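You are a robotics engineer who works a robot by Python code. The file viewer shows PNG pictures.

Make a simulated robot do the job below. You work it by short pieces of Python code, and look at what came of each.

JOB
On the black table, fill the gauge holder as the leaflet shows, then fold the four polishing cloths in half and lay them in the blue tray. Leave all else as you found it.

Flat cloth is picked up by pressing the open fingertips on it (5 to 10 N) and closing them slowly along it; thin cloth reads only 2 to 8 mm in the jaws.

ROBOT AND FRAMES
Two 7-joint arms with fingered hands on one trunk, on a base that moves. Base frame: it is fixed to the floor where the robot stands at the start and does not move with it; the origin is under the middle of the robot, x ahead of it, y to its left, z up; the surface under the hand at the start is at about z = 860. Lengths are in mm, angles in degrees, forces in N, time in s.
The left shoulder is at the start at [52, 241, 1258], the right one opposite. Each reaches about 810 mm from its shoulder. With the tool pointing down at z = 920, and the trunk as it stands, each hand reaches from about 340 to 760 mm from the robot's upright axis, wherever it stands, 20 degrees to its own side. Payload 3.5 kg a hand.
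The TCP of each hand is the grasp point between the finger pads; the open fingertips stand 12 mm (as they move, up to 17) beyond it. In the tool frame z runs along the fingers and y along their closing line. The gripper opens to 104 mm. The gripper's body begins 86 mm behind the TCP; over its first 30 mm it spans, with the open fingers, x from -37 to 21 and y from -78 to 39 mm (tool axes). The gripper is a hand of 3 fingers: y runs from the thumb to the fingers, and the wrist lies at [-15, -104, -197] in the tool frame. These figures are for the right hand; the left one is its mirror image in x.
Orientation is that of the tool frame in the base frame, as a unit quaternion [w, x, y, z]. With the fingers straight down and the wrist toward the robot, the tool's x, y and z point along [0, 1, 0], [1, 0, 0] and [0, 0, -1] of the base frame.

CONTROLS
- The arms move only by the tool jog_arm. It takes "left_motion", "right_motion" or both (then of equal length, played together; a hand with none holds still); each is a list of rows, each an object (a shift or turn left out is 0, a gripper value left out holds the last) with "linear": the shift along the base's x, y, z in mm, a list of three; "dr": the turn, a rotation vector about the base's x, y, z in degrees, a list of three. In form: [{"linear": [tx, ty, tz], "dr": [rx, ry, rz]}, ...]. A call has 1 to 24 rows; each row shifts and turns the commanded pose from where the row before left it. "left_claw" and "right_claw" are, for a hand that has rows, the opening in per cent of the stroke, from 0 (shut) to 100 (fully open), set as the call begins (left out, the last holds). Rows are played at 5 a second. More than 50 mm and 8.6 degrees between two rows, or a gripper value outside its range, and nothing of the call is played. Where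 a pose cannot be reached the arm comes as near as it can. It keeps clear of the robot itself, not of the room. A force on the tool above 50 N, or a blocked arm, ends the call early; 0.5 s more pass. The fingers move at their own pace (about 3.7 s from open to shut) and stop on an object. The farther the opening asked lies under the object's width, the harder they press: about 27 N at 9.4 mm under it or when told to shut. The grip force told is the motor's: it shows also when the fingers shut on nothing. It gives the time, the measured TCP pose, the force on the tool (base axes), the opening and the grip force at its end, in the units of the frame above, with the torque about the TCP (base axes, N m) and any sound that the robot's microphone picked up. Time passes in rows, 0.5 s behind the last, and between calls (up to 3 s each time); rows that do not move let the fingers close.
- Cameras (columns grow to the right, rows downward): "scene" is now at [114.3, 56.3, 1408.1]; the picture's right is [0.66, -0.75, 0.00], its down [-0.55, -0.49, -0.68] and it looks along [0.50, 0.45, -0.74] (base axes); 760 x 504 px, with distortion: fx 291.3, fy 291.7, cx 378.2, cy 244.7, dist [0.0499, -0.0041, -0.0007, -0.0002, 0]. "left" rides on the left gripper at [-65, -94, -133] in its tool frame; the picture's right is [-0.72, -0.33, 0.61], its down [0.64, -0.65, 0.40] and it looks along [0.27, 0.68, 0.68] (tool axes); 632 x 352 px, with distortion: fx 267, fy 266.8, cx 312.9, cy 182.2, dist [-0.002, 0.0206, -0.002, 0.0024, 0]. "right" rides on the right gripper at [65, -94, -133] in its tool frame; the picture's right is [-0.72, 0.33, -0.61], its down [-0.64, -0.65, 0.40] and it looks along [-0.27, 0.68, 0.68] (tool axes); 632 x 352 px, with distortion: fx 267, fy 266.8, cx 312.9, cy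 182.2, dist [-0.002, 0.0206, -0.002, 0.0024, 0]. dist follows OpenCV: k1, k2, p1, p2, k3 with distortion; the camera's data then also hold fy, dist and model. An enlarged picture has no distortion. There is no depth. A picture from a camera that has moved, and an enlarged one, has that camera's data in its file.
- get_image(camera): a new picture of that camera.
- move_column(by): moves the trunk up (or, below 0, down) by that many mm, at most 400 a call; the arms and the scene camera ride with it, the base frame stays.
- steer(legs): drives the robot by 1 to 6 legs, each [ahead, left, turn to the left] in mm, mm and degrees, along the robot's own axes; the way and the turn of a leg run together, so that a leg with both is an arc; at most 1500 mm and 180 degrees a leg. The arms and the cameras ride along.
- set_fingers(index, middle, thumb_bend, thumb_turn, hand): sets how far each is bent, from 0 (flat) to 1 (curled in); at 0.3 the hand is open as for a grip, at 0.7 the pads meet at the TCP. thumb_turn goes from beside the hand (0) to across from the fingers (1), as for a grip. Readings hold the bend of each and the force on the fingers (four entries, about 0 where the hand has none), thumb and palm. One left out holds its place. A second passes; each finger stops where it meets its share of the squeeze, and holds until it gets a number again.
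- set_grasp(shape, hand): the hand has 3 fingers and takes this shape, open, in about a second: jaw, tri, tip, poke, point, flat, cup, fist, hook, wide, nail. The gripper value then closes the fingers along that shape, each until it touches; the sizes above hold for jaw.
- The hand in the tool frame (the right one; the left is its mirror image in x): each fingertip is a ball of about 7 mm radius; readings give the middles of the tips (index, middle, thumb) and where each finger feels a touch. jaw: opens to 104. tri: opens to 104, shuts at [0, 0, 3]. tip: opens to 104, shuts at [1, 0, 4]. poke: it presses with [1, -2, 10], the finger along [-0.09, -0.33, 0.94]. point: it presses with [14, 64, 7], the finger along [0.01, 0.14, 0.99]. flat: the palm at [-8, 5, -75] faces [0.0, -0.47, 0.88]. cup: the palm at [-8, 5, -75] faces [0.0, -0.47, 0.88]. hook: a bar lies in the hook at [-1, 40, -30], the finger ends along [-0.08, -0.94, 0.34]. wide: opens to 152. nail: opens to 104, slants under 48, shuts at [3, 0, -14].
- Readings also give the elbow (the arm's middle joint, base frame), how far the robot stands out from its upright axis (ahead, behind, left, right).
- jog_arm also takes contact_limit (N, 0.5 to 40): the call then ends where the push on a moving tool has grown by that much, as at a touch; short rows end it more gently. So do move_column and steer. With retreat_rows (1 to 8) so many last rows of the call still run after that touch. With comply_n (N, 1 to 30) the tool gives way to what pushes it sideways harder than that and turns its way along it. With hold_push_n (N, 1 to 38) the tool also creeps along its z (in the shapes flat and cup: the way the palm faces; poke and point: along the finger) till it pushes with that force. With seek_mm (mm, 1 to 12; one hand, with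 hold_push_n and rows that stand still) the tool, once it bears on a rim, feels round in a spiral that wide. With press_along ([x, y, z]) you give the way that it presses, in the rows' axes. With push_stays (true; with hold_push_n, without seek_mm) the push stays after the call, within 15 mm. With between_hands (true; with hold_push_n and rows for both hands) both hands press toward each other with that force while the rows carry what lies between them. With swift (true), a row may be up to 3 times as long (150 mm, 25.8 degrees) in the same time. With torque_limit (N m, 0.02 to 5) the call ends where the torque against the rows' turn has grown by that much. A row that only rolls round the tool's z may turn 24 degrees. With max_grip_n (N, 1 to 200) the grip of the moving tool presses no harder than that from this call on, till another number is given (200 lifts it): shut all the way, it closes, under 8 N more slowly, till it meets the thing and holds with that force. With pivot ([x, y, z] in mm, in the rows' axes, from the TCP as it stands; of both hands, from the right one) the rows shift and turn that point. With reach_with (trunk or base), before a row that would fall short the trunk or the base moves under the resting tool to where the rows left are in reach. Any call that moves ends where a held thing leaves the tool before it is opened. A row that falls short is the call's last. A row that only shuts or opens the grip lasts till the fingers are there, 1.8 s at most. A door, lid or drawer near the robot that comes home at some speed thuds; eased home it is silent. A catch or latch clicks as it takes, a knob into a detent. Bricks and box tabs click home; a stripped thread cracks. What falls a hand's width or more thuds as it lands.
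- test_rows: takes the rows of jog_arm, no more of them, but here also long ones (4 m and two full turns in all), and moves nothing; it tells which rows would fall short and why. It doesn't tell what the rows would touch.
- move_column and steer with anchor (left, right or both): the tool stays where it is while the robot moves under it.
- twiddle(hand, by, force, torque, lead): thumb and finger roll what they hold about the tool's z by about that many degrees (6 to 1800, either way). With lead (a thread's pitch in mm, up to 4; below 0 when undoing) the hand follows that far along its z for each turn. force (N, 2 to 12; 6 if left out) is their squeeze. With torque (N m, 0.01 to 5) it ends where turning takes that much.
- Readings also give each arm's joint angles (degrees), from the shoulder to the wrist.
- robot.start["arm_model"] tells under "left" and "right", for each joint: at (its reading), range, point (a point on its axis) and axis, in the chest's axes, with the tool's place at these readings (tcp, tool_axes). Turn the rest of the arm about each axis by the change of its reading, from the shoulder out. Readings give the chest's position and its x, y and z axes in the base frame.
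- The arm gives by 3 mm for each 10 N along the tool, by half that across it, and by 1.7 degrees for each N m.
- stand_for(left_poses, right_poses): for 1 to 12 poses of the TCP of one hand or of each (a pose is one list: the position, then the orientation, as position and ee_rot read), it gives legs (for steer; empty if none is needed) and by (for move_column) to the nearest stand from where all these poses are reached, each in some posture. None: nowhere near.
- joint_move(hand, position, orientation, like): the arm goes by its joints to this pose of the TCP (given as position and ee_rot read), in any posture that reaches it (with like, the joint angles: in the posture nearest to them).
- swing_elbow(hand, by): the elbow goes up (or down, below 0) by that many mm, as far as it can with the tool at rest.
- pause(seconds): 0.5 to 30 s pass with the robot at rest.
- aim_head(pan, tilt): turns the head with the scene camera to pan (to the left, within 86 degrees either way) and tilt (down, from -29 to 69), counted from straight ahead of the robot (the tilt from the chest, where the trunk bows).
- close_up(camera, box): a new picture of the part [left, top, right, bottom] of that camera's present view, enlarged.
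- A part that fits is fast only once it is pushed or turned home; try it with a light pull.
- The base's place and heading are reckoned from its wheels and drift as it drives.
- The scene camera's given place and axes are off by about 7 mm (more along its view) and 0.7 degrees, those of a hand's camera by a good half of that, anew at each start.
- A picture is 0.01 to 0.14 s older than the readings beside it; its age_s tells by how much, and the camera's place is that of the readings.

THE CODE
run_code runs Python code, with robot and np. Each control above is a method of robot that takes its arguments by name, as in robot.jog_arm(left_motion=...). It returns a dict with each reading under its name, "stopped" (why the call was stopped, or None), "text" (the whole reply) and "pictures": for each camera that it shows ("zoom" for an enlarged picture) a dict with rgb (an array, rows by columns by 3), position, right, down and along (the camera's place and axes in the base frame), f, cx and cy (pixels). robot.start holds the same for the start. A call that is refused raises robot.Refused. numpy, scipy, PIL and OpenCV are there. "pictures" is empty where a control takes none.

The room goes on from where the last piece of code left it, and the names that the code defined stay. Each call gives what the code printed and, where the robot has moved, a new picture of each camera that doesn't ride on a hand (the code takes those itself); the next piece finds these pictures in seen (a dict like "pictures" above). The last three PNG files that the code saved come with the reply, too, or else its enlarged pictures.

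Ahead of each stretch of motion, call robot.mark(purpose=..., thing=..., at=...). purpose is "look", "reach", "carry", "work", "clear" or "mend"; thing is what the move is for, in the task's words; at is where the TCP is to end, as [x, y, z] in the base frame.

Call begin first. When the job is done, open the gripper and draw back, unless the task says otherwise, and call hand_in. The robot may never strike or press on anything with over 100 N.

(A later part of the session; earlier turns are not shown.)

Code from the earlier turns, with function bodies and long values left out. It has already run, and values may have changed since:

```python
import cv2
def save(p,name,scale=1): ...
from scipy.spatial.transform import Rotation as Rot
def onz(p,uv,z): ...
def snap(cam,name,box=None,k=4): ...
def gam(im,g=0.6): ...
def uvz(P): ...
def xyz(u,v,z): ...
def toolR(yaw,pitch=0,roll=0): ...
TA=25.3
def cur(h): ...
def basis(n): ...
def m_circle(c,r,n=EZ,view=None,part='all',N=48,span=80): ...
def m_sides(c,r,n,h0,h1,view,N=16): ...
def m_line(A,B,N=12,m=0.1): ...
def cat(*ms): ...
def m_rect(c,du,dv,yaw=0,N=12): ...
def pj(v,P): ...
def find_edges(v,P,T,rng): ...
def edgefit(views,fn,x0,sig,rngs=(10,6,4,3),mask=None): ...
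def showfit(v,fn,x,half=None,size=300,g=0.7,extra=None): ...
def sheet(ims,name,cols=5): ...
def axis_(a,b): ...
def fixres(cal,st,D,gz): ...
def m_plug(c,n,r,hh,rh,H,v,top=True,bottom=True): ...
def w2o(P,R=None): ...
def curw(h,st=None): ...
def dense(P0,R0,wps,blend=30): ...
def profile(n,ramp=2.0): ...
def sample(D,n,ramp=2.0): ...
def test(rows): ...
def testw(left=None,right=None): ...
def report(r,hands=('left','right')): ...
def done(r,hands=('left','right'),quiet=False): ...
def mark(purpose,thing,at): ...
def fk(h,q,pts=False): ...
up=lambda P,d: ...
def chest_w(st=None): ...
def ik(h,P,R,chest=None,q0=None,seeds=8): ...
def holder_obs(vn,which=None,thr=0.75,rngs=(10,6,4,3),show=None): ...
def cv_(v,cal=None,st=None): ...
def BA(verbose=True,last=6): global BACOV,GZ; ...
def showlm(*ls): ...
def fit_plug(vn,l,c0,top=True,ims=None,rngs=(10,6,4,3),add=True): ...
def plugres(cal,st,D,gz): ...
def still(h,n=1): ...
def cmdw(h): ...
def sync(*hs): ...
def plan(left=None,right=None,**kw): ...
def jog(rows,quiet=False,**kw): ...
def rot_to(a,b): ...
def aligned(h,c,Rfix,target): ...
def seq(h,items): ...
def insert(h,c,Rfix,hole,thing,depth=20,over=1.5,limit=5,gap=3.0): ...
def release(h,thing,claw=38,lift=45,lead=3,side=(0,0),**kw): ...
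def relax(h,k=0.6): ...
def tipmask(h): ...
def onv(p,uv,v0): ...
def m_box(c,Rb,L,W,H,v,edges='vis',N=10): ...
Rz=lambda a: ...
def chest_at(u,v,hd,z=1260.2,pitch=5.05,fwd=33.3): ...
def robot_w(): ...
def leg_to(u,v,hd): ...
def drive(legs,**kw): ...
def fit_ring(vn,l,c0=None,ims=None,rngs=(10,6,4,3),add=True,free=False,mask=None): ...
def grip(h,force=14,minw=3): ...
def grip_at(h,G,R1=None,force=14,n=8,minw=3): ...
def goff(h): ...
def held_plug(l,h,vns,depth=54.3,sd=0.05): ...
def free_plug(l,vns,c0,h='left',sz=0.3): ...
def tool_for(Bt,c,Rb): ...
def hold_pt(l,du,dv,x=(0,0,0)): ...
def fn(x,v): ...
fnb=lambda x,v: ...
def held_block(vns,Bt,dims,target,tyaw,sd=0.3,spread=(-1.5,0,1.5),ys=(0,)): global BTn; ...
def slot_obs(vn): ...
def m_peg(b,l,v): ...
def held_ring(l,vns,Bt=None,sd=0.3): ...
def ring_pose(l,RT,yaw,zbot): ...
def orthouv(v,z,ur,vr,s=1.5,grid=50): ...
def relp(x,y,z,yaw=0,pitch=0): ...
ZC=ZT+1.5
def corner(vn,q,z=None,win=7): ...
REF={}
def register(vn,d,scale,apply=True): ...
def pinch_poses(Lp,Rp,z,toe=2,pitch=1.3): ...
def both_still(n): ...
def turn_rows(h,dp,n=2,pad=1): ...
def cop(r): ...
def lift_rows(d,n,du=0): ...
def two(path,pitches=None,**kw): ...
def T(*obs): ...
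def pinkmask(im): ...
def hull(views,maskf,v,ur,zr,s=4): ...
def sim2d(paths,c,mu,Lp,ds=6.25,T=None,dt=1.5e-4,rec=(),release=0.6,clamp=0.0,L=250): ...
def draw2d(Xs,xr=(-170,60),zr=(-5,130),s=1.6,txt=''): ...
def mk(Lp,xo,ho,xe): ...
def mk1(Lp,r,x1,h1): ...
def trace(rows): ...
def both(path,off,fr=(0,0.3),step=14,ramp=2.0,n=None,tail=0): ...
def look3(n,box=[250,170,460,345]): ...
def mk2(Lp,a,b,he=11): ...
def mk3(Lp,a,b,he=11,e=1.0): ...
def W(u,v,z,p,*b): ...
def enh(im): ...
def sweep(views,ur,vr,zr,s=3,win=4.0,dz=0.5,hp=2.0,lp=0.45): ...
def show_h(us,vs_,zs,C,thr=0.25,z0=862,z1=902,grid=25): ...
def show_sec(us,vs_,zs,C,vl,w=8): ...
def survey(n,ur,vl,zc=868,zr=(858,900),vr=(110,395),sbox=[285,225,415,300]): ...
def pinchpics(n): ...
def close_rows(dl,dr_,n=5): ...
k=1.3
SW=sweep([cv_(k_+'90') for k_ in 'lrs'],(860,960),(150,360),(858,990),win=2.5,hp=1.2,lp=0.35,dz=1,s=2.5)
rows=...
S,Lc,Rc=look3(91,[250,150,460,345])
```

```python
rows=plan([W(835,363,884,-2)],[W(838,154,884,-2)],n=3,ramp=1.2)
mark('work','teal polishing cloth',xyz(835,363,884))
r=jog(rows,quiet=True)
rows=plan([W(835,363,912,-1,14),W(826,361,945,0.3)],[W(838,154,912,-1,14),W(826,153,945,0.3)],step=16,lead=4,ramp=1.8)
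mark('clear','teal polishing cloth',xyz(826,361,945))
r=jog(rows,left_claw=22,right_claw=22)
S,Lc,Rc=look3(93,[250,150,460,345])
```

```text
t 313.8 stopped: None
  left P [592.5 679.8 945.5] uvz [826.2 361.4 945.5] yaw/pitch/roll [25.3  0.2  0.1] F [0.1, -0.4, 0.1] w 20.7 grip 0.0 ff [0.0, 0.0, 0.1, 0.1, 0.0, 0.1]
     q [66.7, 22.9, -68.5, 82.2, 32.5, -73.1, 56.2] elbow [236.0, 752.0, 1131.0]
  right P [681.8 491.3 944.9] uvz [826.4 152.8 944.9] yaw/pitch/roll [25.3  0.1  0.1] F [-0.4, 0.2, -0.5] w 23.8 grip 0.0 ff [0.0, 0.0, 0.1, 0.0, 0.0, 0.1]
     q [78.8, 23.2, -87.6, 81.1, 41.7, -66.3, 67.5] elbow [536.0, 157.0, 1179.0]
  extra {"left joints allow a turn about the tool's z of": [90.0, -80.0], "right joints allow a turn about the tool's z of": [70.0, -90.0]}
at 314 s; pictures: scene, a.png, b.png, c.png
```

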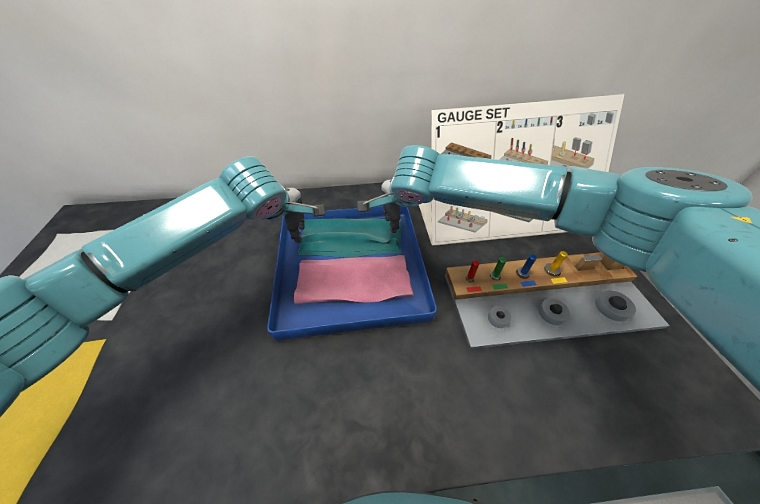

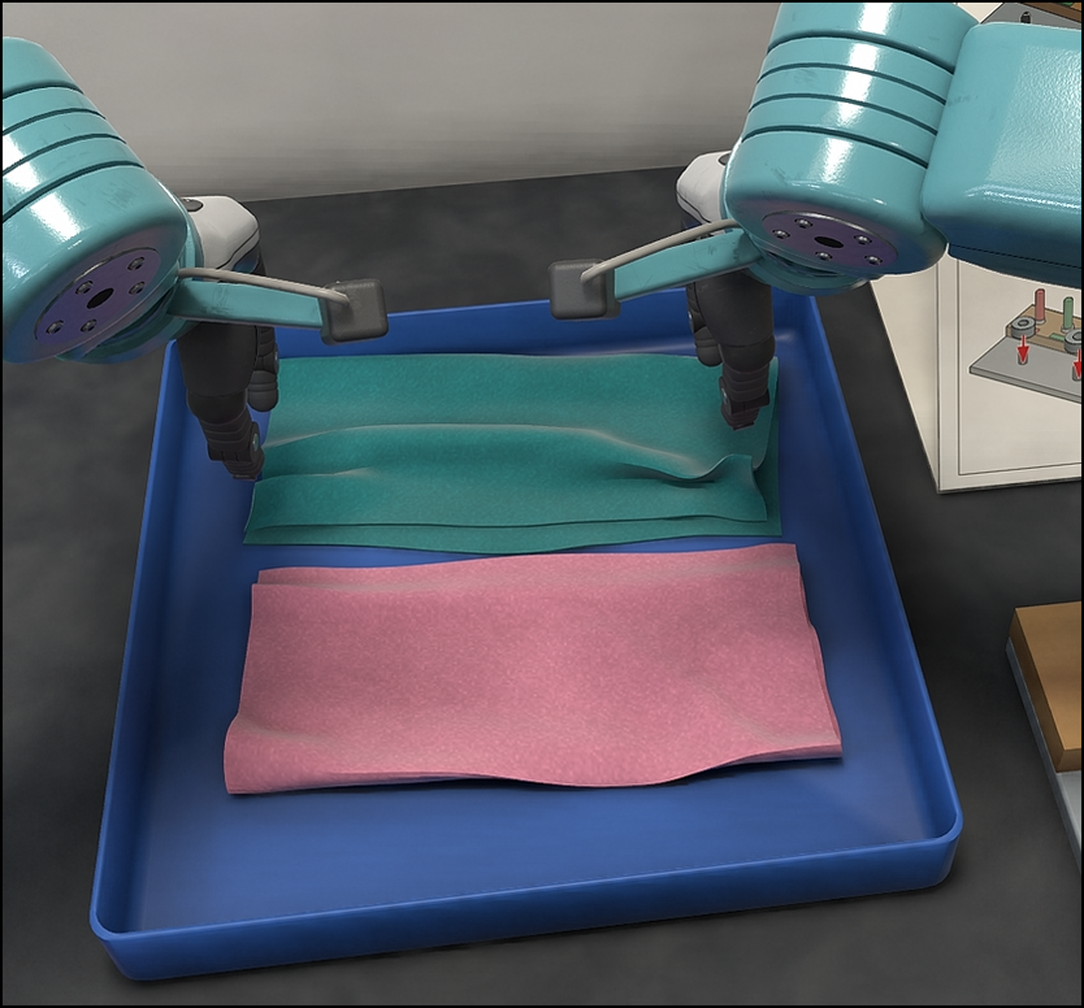

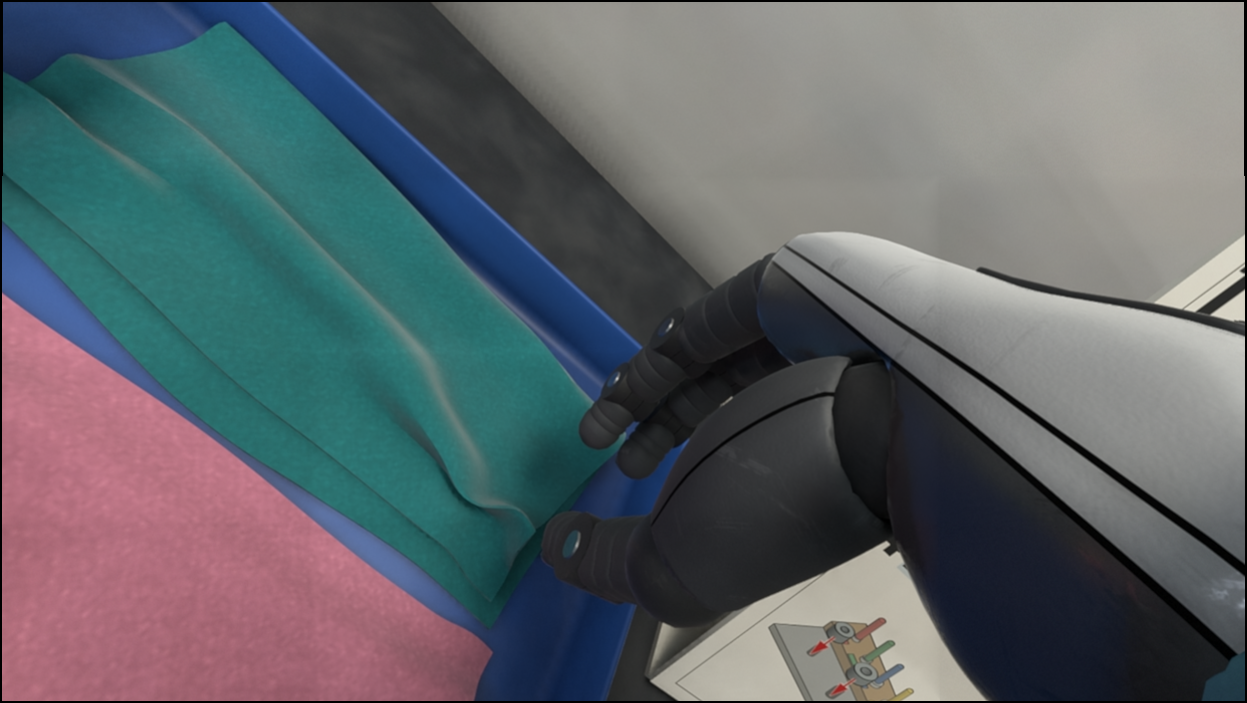

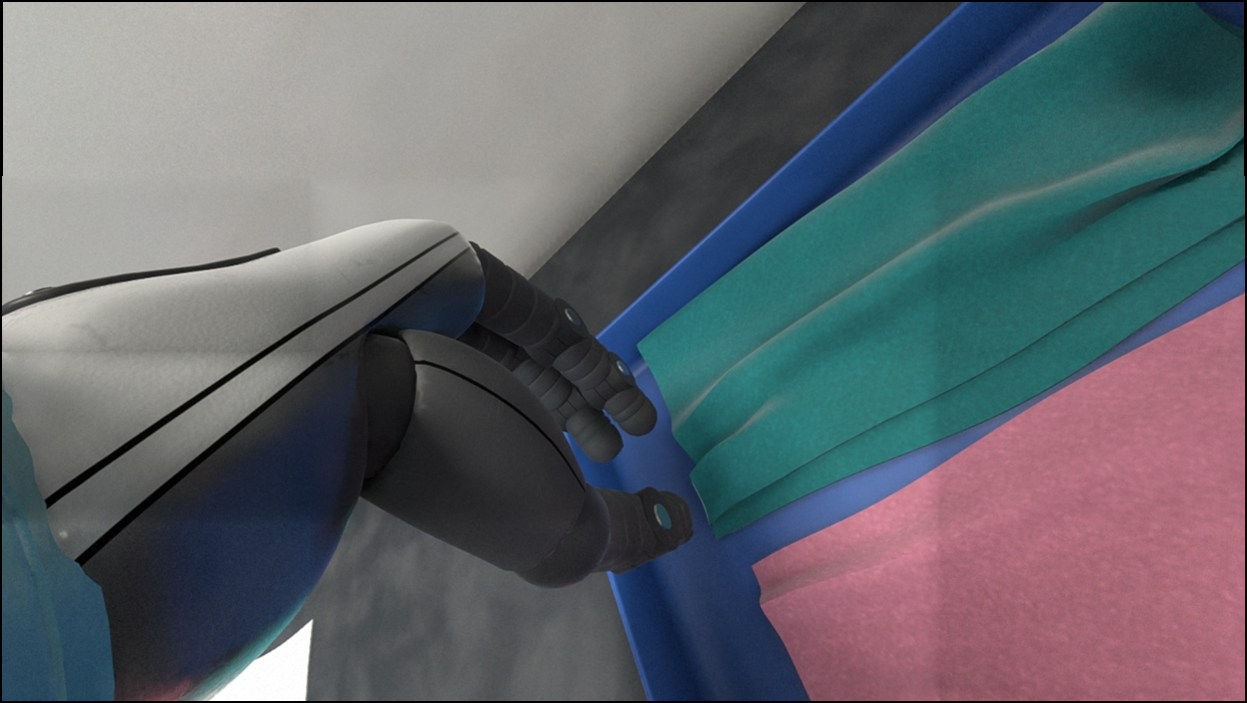

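```python
survey(94,(780,945),[360,320,280,240,200,170,155,143],zc=867,sbox=[285,195,415,265])
leg=leg_to(135,862,0);print(leg)
mark('reach','white polishing cloth',xyz(735,965,945))
r=drive([leg])
v=snap('scene','s95',[180,150,700,400],3);S=cv_('s95');save(S,'c.png',1)
print({k:pj(S,np.array(P)).round(0).tolist() for k,P in REF.items() if k[0] not in 'p'})
```

```text
[-90.3, 610.9, -0.2]
t 317.4 stopped: None
  left P [ 254.7 1187.8  945.1] uvz [737.9 965.  945.1] yaw/pitch/roll [24.7  0.1  0.1] F [0.0, -0.6, 0.3] w 20.7 grip 0.0 ff [0.1, 0.1, 0.0, 0.1, 0.1, 0.1]
     q [66.7, 22.8, -68.5, 82.1, 32.6, -73.1, 56.2] elbow [-98.0, 1266.0, 1131.0]
  right P [341.9 998.7 944.5] uvz [735.9 756.8 944.5] yaw/pitch/roll [24.8  0.1  0.1] F [-0.9, 0.2, -0.3] w 23.8 grip 0.0 ff [0.0, 0.0, 0.1, 0.0, 0.0, 0.0]
     q [78.8, 23.2, -87.6, 81.0, 41.8, -66.3, 67.5] elbow [195.0, 668.0, 1179.0]
robot uv [135.9 860.1   0. ] heading -0.6 chest [-213.1, 847.2, 1260.2]
{'wBL': [374.0, 124.0], 'wBR': [630.0, 113.0], 'tBL': [659.0, 109.0], 'tFL': [725.0, 298.0], 'wFR': [662.0, 306.0], 'yBR': [681.0, 344.0], 'yBL': [354.0, 383.0], 'wFL': [353.0, 328.0], 'tBR': [894.0, 82.0], 'tFR': [1012.0, 259.0], 'foot': [1216.0, 30.0], 'tabBL': [336.0, 64.0], 'leafFL': [1337.0, 142.0]}
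at 317 s; pictures: scene, b.png, a.png, c.png
```

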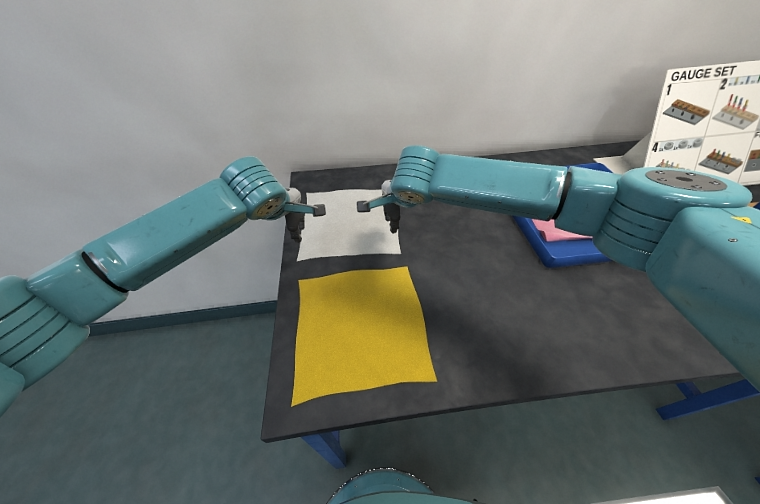

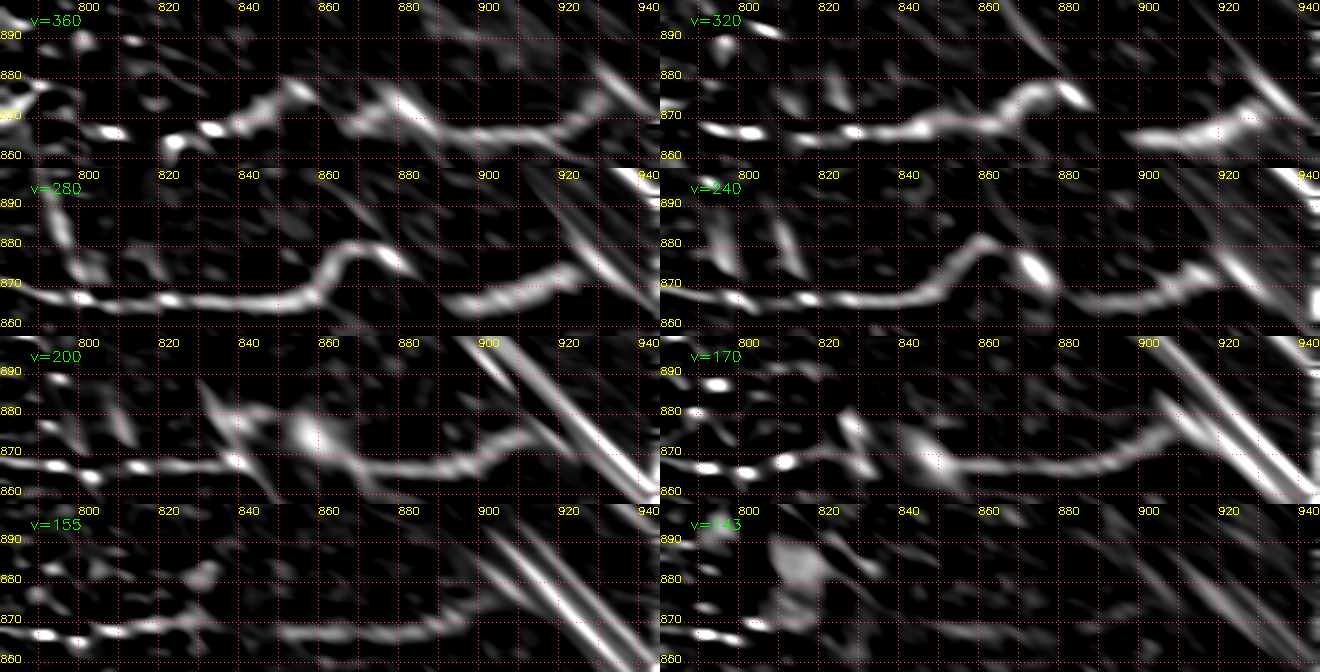

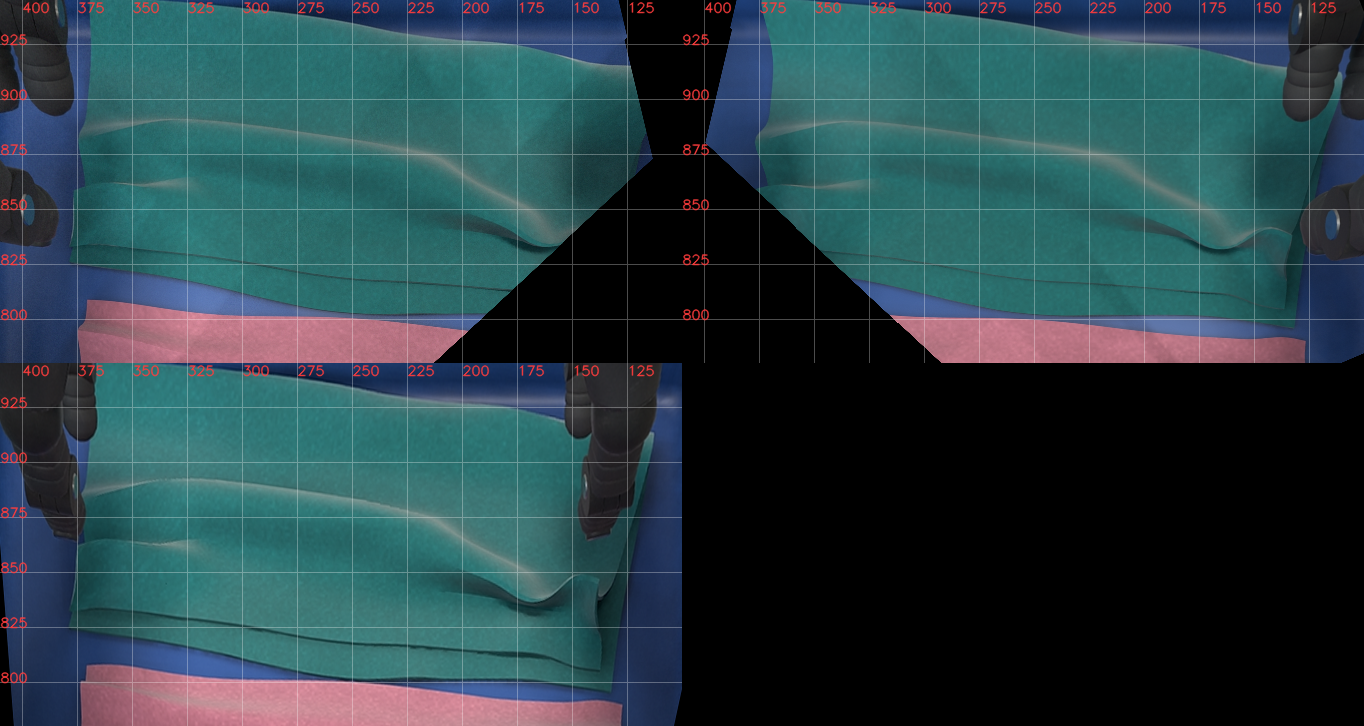

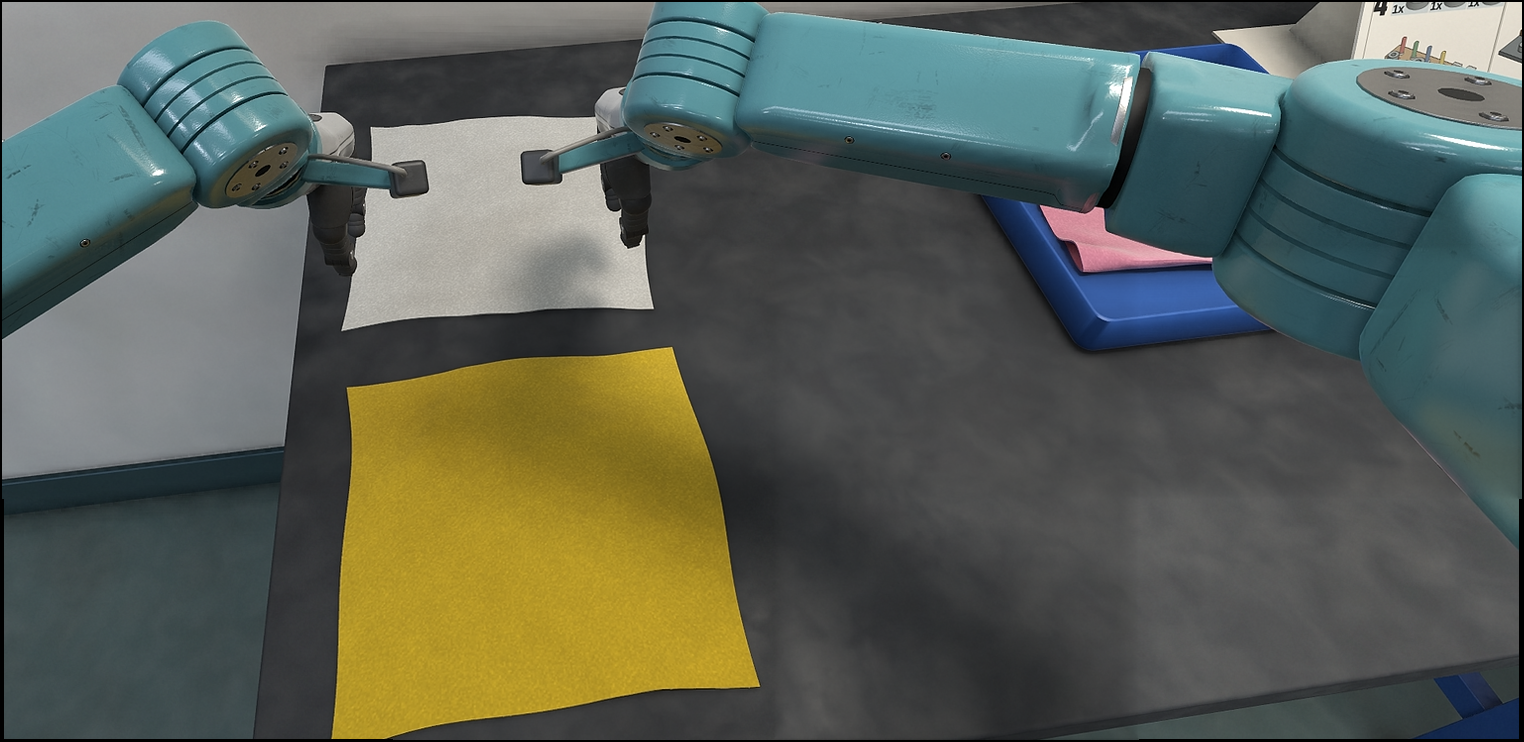

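```python
register('s95',{'wBL':(371,127),'wFL':(342,331),'wFR':(653,309),'yBR':(672,347),'yBL':(347,387),'tabBL':(326,66),'foot':(1212,30)},1)
snap('right','r95',None,2);snap('left','l95',None,2);snap('scene','s96',[280,200,420,280],6)
sheet([orthouv(k,ZC,(690,810),(705,1005),2.6,25) for k in('s96','l95','r95')],'a.png',2)
print(uvz(curw('left')[0]),uvz(curw('right')[0]),uvz(robot_w()[0]))
```

```text
stand 8 [-3.77, 0.05, 0.34] -> [0.29, -4.4, 0.22] {'wBL': [1.0, -3.3], 'wFL': [-0.5, 2.2], 'wFR': [-0.0, 0.0], 'yBR': [-0.3, 1.2], 'yBL': [-0.2, -1.1], 'tabBL': [-0.6, 3.8], 'foot': [1.0, -3.4]}
[739.9 958.  945.1] [737.4 749.7 944.5] [137.7 854.3   0. ]
at 317 s; pictures: a.png
```

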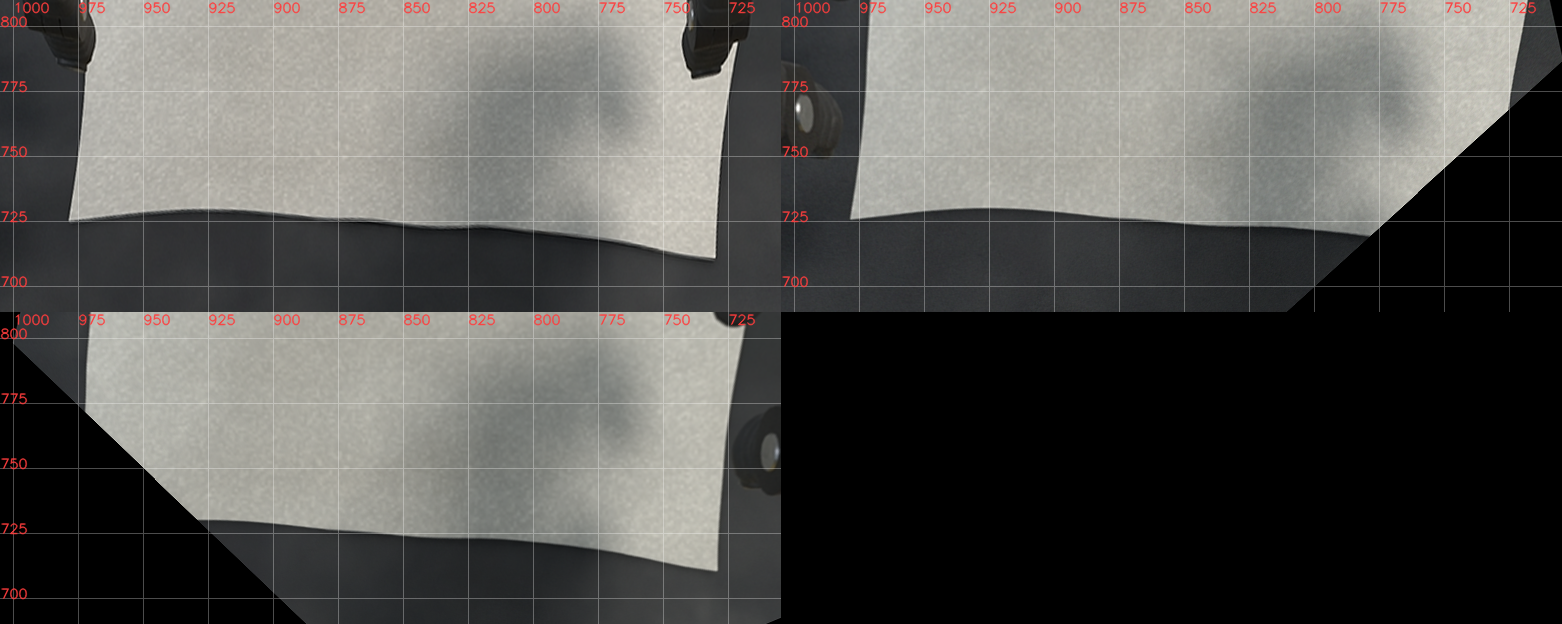

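```python
def WY(u,v,z,p,yaw,*b): return (xyz(u,v,z),toolR(TA+yaw,p))+tuple(b)
rows=plan([WY(765,955,905,0.25,-5,20),WY(767,954.6,877,0.25,-5)],[WY(752,746.5,905,0.25,-5,20),WY(753.5,746.1,877,0.25,-5)],step=13,ramp=1.8)
print(len(rows['left_motion']),test(rows))
mark('reach','white polishing cloth',xyz(767,954.6,872))
r=jog(rows,quiet=True,left_claw=47,right_claw=47)
r=jog(both_still(4),hold_push_n=8);cop(r);print({k:v for k,v in r.items() if 'tips' in k})
pinchpics(97)
```

```text
8 every row is in reach
t 320.8 stopped: None
  left P [ 285.3 1191.5  872.4] uvz [767.2 955.3 872.4] yaw/pitch/roll [20.3  0.4  0.2] F [-0.7, -0.6, 8.6] w 48.4 grip 0.1 ff [0.0, 0.0, 0.1, 0.0, 0.1, 0.0]
     q [62.9, 16.5, -69.7, 63.4, 31.4, -57.0, 47.7] elbow [-86.0, 1236.0, 1109.0]
  right P [362.5 997.6 872.2] uvz [754.  747.  872.2] yaw/pitch/roll [20.4  0.2  0.1] F [0.7, -1.9, 8.9] w 48.4 grip 0.0 ff [0.0, 0.0, 0.0, 0.0, 0.0, 0.0]
     q [71.7, 16.8, -88.2, 66.2, 35.8, -58.8, 69.5] elbow [178.0, 696.0, 1142.0]
  extra {'left_mean force': [-0.53, -0.61, 4.91], 'right_mean force': [0.1, -0.65, 5.27], "left joints allow a turn about the tool's z of": [50.0, -60.0], "right joints allow a turn about the tool's z of": [50.0, -40.0]}
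   sync left [ 0.1 -0.7  4.6]
   sync right [-0.1 -1.   4.8]
left F tool [-0.3 -0.8 -8.6] T tool [0.13, 0.17, -0.12] centre of push x,y [ 19. -15.]
right F tool [-2.   0.  -8.9] T tool [0.09, -0.03, 0.03] centre of push x,y [ -4. -10.]
{'left_fingertips': [[-6.0, 30.6, 3.9], [11.0, 30.8, 4.4], [-0.5, -32.1, 3.0]], 'right_fingertips': [[6.2, 30.7, 4.0], [-11.0, 31.0, 3.5], [-0.2, -32.2, 3.9]]}
at 321 s; pictures: scene, b.png
```

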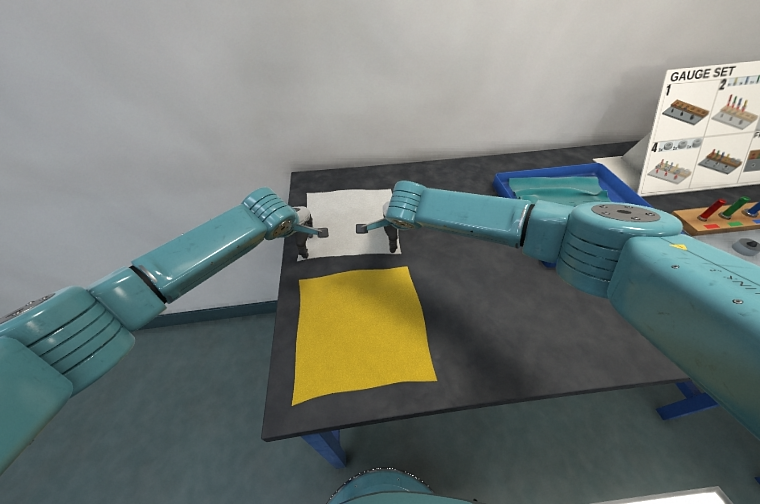

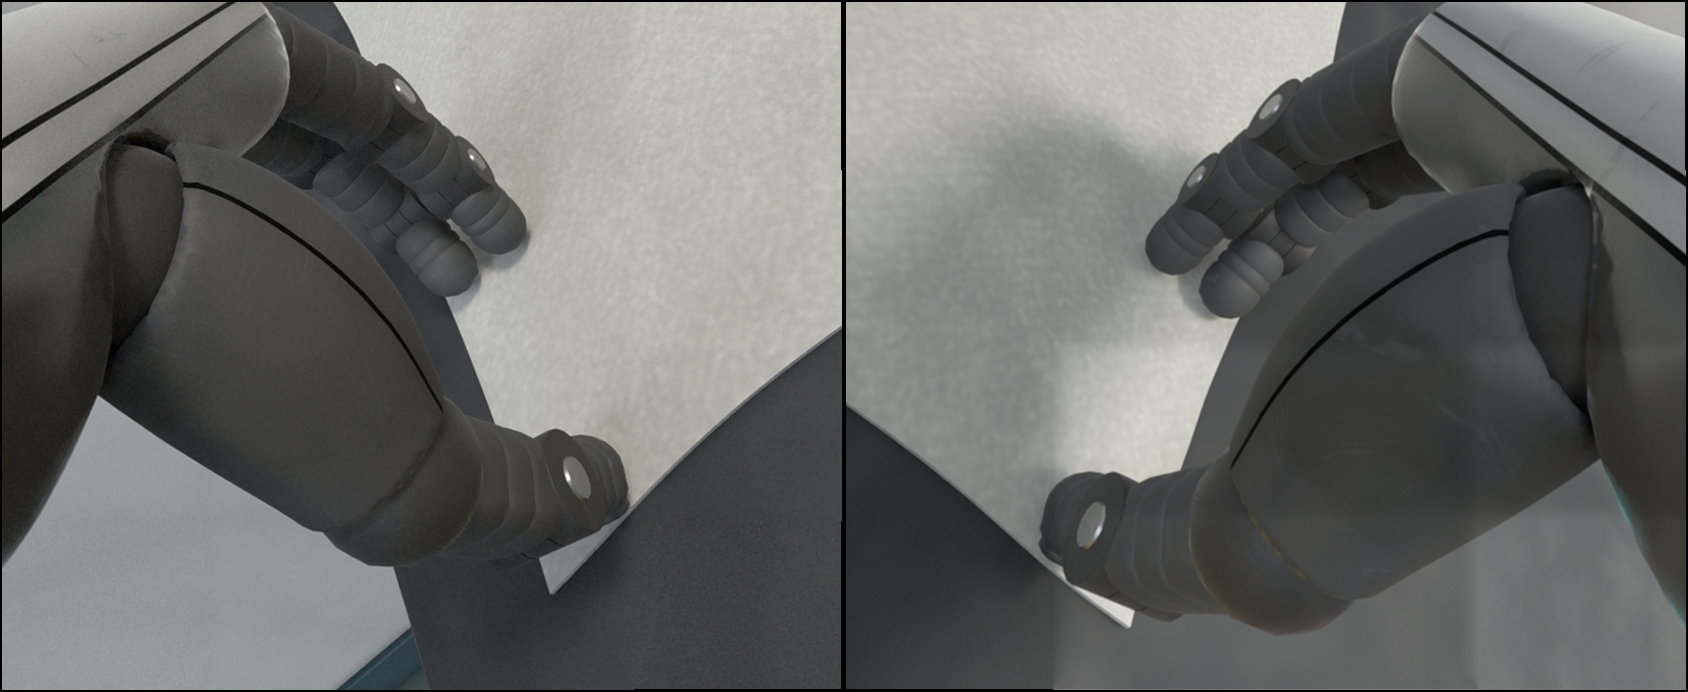

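```python
r=jog(close_rows(0.2,0.12,10),left_claw=0,right_claw=0,hold_push_n=8,max_grip_n=20);cop(r)
print({k:v for k,v in r.items() if 'tips' in k})
pinchpics(98)
```

```text
t 323.3 stopped: None
  left P [ 286.6 1188.6  870.6] uvz [767.1 952.1 870.6] yaw/pitch/roll [20.2  0.3 -0.1] F [-0.3, -3.1, 10.2] w 6.1 grip 20.0 ff [0.0, 0.1, 0.0, 0.1, 0.0, 0.1]
     q [62.8, 16.0, -69.7, 62.8, 31.5, -56.5, 47.5] elbow [-85.0, 1234.0, 1108.0]
  right P [362.2 998.5 871.2] uvz [754.1 747.9 871.2] yaw/pitch/roll [20.6  0.6  0.3] F [0.8, 1.1, 10.0] w 8.5 grip 19.9 ff [0.1, 0.0, 0.0, 0.1, 0.1, 0.0]
     q [71.4, 16.9, -88.1, 66.3, 35.1, -58.5, 70.0] elbow [177.0, 696.0, 1141.0]
  extra {'left_mean force': [0.33, -1.03, 6.97], 'right_mean force': [0.29, 0.33, 7.22], "left joints allow a turn about the tool's z of": [50.0, -60.0], "right joints allow a turn about the tool's z of": [50.0, -40.0]}
   sync left [-1.3  2.9  1.8]
   sync right [ 0.3 -0.9  1. ]
left F tool [ -2.8  -1.3 -10.2] T tool [-0.02, -0.04, -0.08] centre of push x,y [-4.  2.]
right F tool [  0.8   1.2 -10. ] T tool [-0.04, 0.02, 0.03] centre of push x,y [2. 4.]
{'left_fingertips': [[-5.2, 2.6, 1.5], [12.0, 0.3, 1.0], [-1.3, -10.7, 1.5]], 'right_fingertips': [[6.0, 4.3, 2.7], [-11.2, 8.5, 0.9], [0.2, -3.3, -0.8]]}
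at 324 s; pictures: scene, b.png
```

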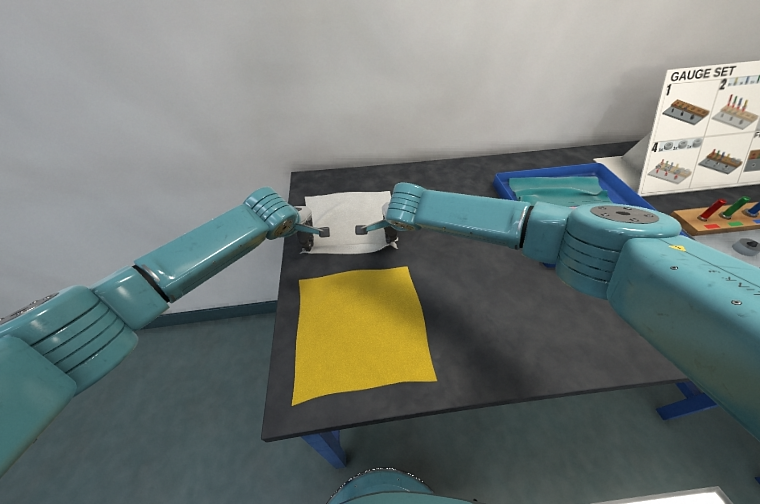

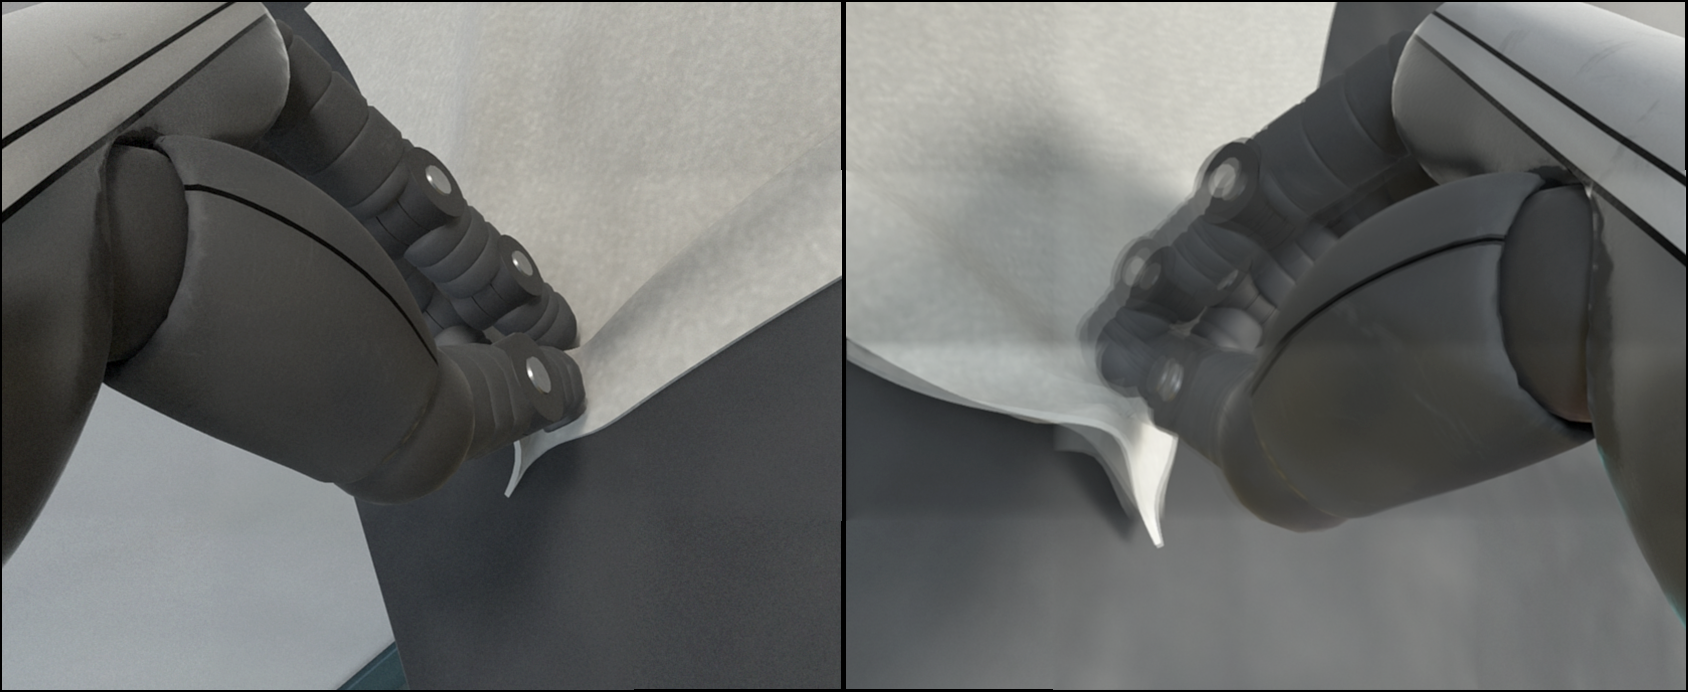

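```python
sync();print(uvz(cmdw('left')[0]),uvz(cmdw('right')[0]))
def both(path,off,fr=(0,0.3),step=14,ramp=2.0,n=None,tail=0,yaw0=None):
    "path: (u,v,z,pitch[,blend]) of the left TCP; off: (du,dv,dz) of the right from the left, reached over the share fr of the way; the yaw goes to the table's with it"
    PL,RL=cmdw('left');PR,RR=cmdw('right');o0=PR-PL;o1=xyz(*off)
    y0=Rot.from_matrix(RL@toolR(0).T).as_euler('ZYX',degrees=True)[0]-TA
    d=dense(PL,Rz(-y0)@RL,[(xyz(*w[:3]),toolR(TA,w[3]))+tuple(w[4:]) for w in path])
    if n is None:
        n=1
        while np.diff(profile(n,ramp)).max()*d[0][-1]>step: n+=1
    P,R=sample(d,n,ramp);s=profile(n,ramp);f=np.clip((s-fr[0])/(fr[1]-fr[0]),0,1);f=f*f*(3-2*f)
    R=[Rz(y0*(1-f[i]))@R[i] for i in range(n+1)]
    dR=Rot.from_matrix(RR@RL.T).as_rotvec()
    Lq=[(P[i],R[i]) for i in range(1,n+1)];Rq=[(P[i]+o0+(o1-o0)*f[i],Rot.from_rotvec(dR*(1-f[i])).as_matrix()@R[i]) for i in range(1,n+1)]
    return {**seq('left',Lq+Lq[-1:]*tail),**seq('right',Rq+Rq[-1:]*tail)}
rows=both([(770,953,930,0.5,30),(765,955,1040,2,50),(718,957,1165,3)],(0,-205,0),fr=(0.2,0.9),step=17,ramp=4)
print(len(rows['left_motion']),test(rows));trace(rows)
mark('carry','white polishing cloth',xyz(718,957,1165))
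r=jog(rows)
S,Lc,Rc=look3(99,[250,110,440,256])
```

```text
[767.1 952.1 870.6] [754.1 747.9 871.2]
22 every row is in reach
[(767, 874, -13, 1, 205), (768, 882, -13, 1, 205), (768, 894, -13, 1, 205), (769, 909, -13, 1, 205), (769, 925, -13, 1, 205), (769, 941, -13, 1, 205), (769, 958, -12, 1, 205), (768, 974, -12, 1, 205), (767, 990, -11, 0, 205), (766, 1006, -9, 0, 205), (764, 1022, -8, 0, 205), (762, 1037, -6, 0, 205), (758, 1053, -5, 0, 205), (754, 1068, -4, 0, 205), (749, 1083, -2, 0, 205), (743, 1099, -1, 0, 205), (737, 1114, 0, 0, 205), (732, 1129, 0, 0, 205), (726, 1143, 0, 0, 205), (722, 1154, 0, 0, 205), (719, 1162, 0, 0, 205), (718, 1165, 0, 0, 205)]
t 325.6 stopped: stopped in row 5 (right hand): the held thing left the tool; the commanded pose is now the measured one
  left P [ 286.2 1192.6  904.8] uvz [768.4 955.9 904.8] yaw/pitch/roll [20.2  0.1  0.1] F [0.3, -0.6, -0.1] w 0.0 grip 20.0 ff [0.0, 0.1, 0.0, 0.0, 0.0, 0.0]
     q [65.0, 18.0, -68.1, 67.8, 33.3, -61.9, 46.8] elbow [-86.0, 1245.0, 1120.0]
  right P [362.8 998.5 904.7] uvz [754.7 747.7 904.7] yaw/pitch/roll [20.4  0.2 -0. ] F [-0.2, 0.5, -0.2] w 0.0 grip 20.4 ff [0.1, 0.0, 0.0, 0.1, 0.1, 0.0]
     q [74.1, 18.6, -86.3, 70.9, 37.4, -63.3, 68.6] elbow [184.0, 689.0, 1155.0]
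  extra {"left joints allow a turn about the tool's z of": [60.0, -60.0], "right joints allow a turn about the tool's z of": [60.0, -80.0], 'stopped in row 5 (right hand)': 'the held thing left the tool; the commanded pose is now the measured one'}
   sync left [-46.1 -20.4 260.2]
   sync right [-35.  -11.6 260.3]
at 326 s; pictures: scene, a.png, b.png, c.png
```

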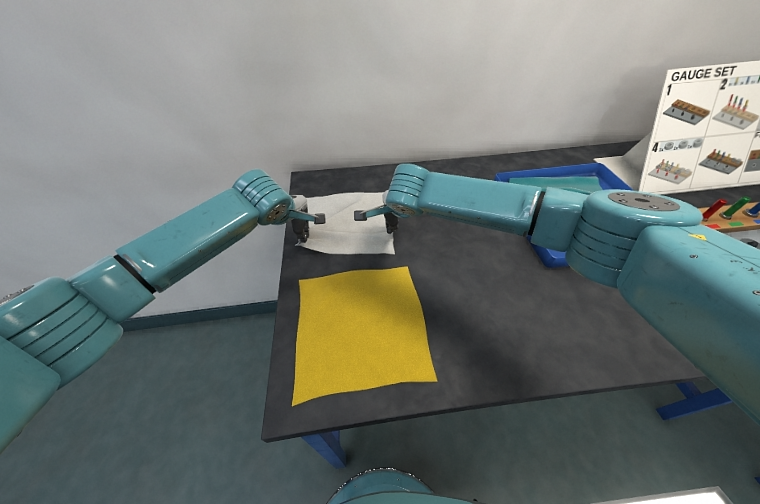

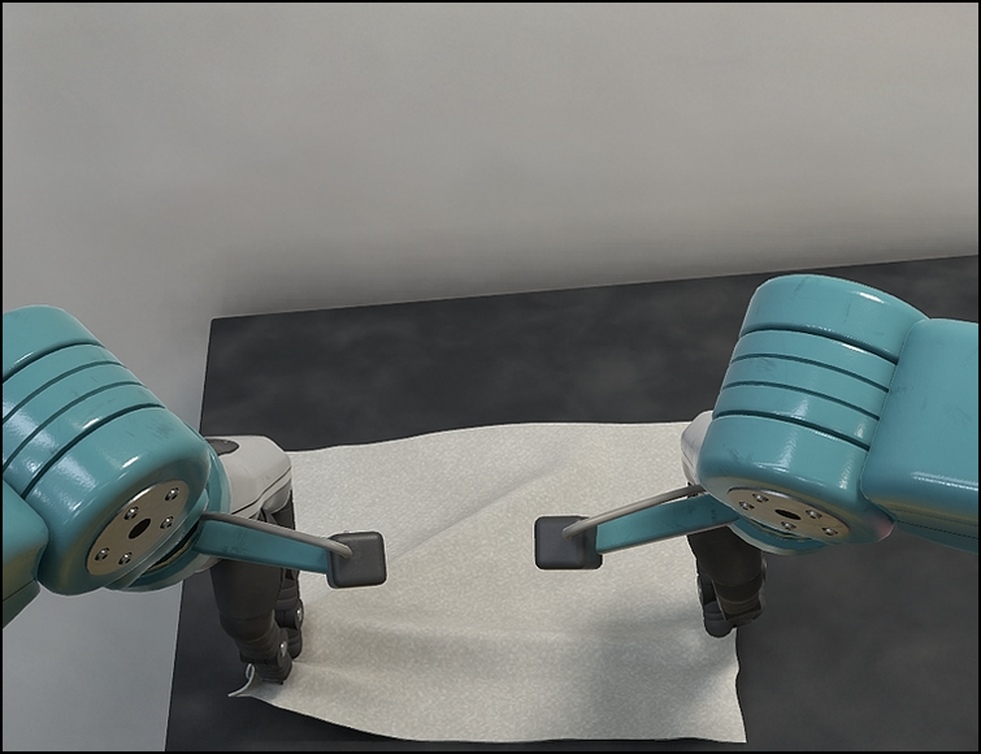

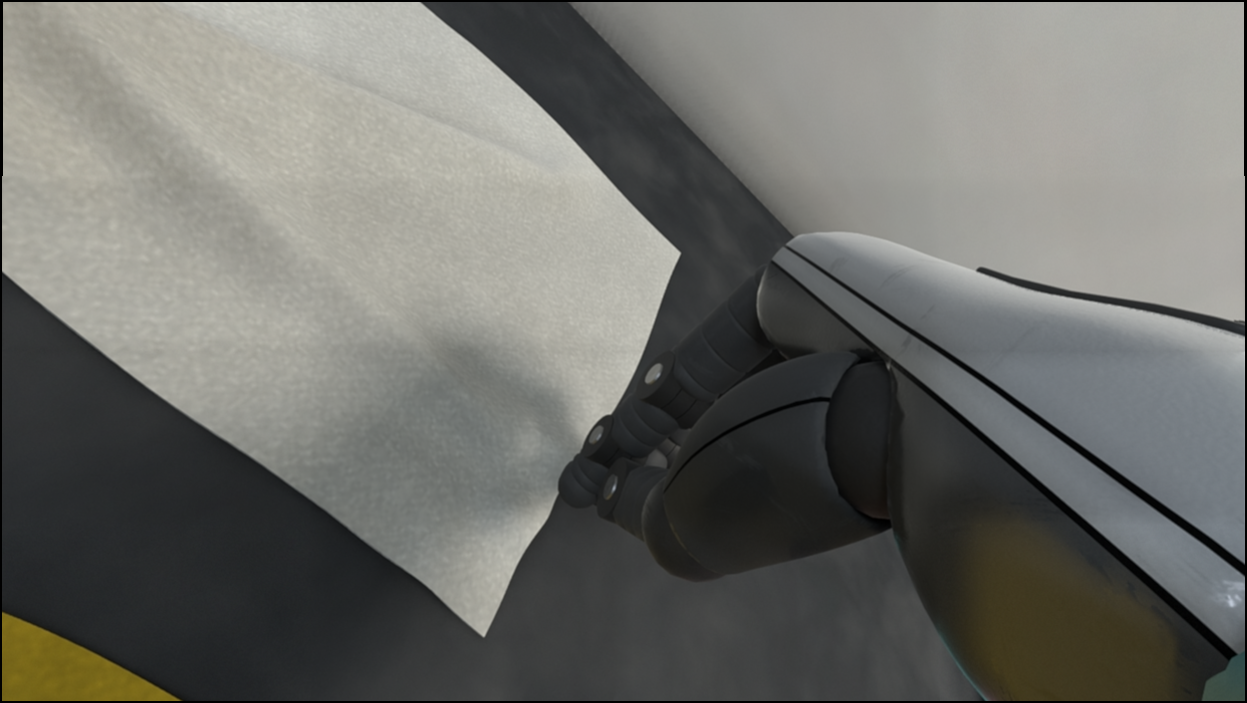

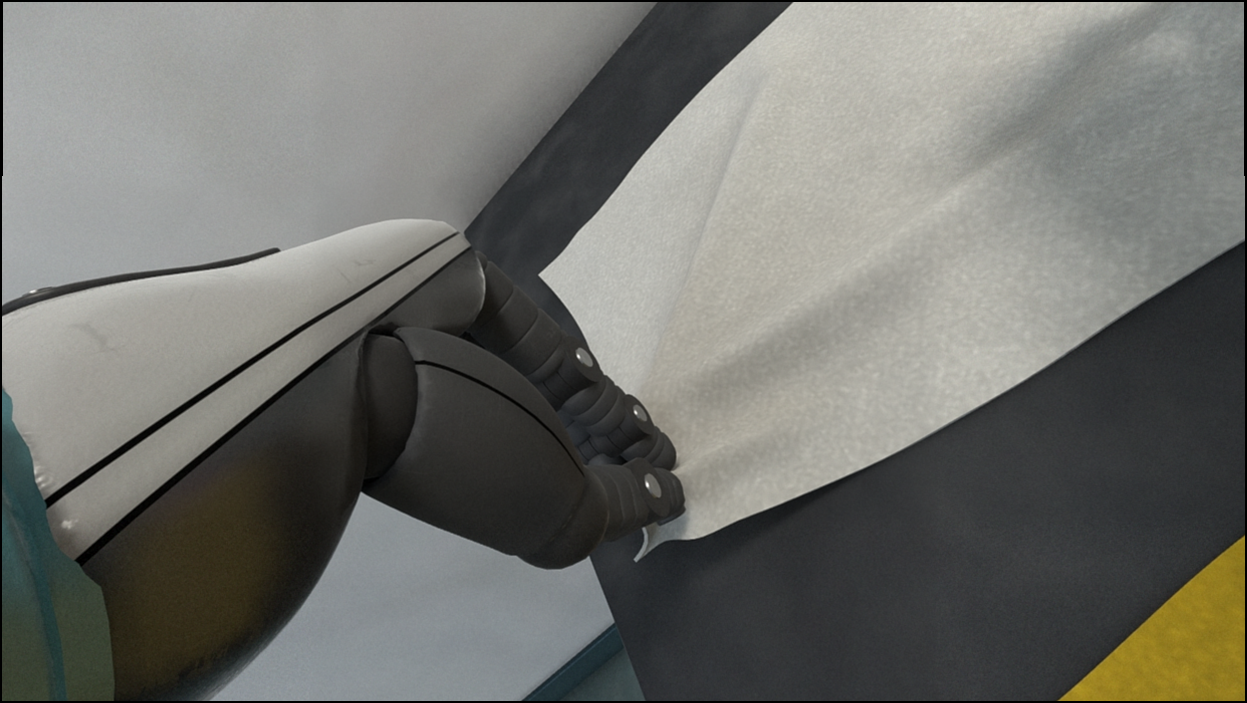

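```python
snap('right','r100',[0,60,360,352],4);snap('left','l100',[400,0,632,300],4);snap('scene','s100',[320,190,420,270],6)
sheet([gam(orthouv(k,ZC,(705,860),(705,895),3.6,10),1.3) for k in('s100','r100')],'a.png',2)
SW=sweep([cv_(k+'100') for k in 'lrs'],(720,850),(720,880),(856,890),win=2.5,hp=1.2,lp=0.35)
sheet(show_sec(*SW,[850,820,790,770,755,742],w=4),'b.png',2)
print({k:v for k,v in r.items() if 'tips' in k})
```

```text
{'left_fingertips': [[-6.9, 0.3, 2.3], [7.9, -3.5, 2.9], [-1.4, -12.4, 2.8]], 'right_fingertips': [[5.1, -4.3, 0.7], [-11.1, 8.0, 3.2], [-4.2, 1.7, -0.3]]}
at 326 s; pictures: a.png, b.png
```

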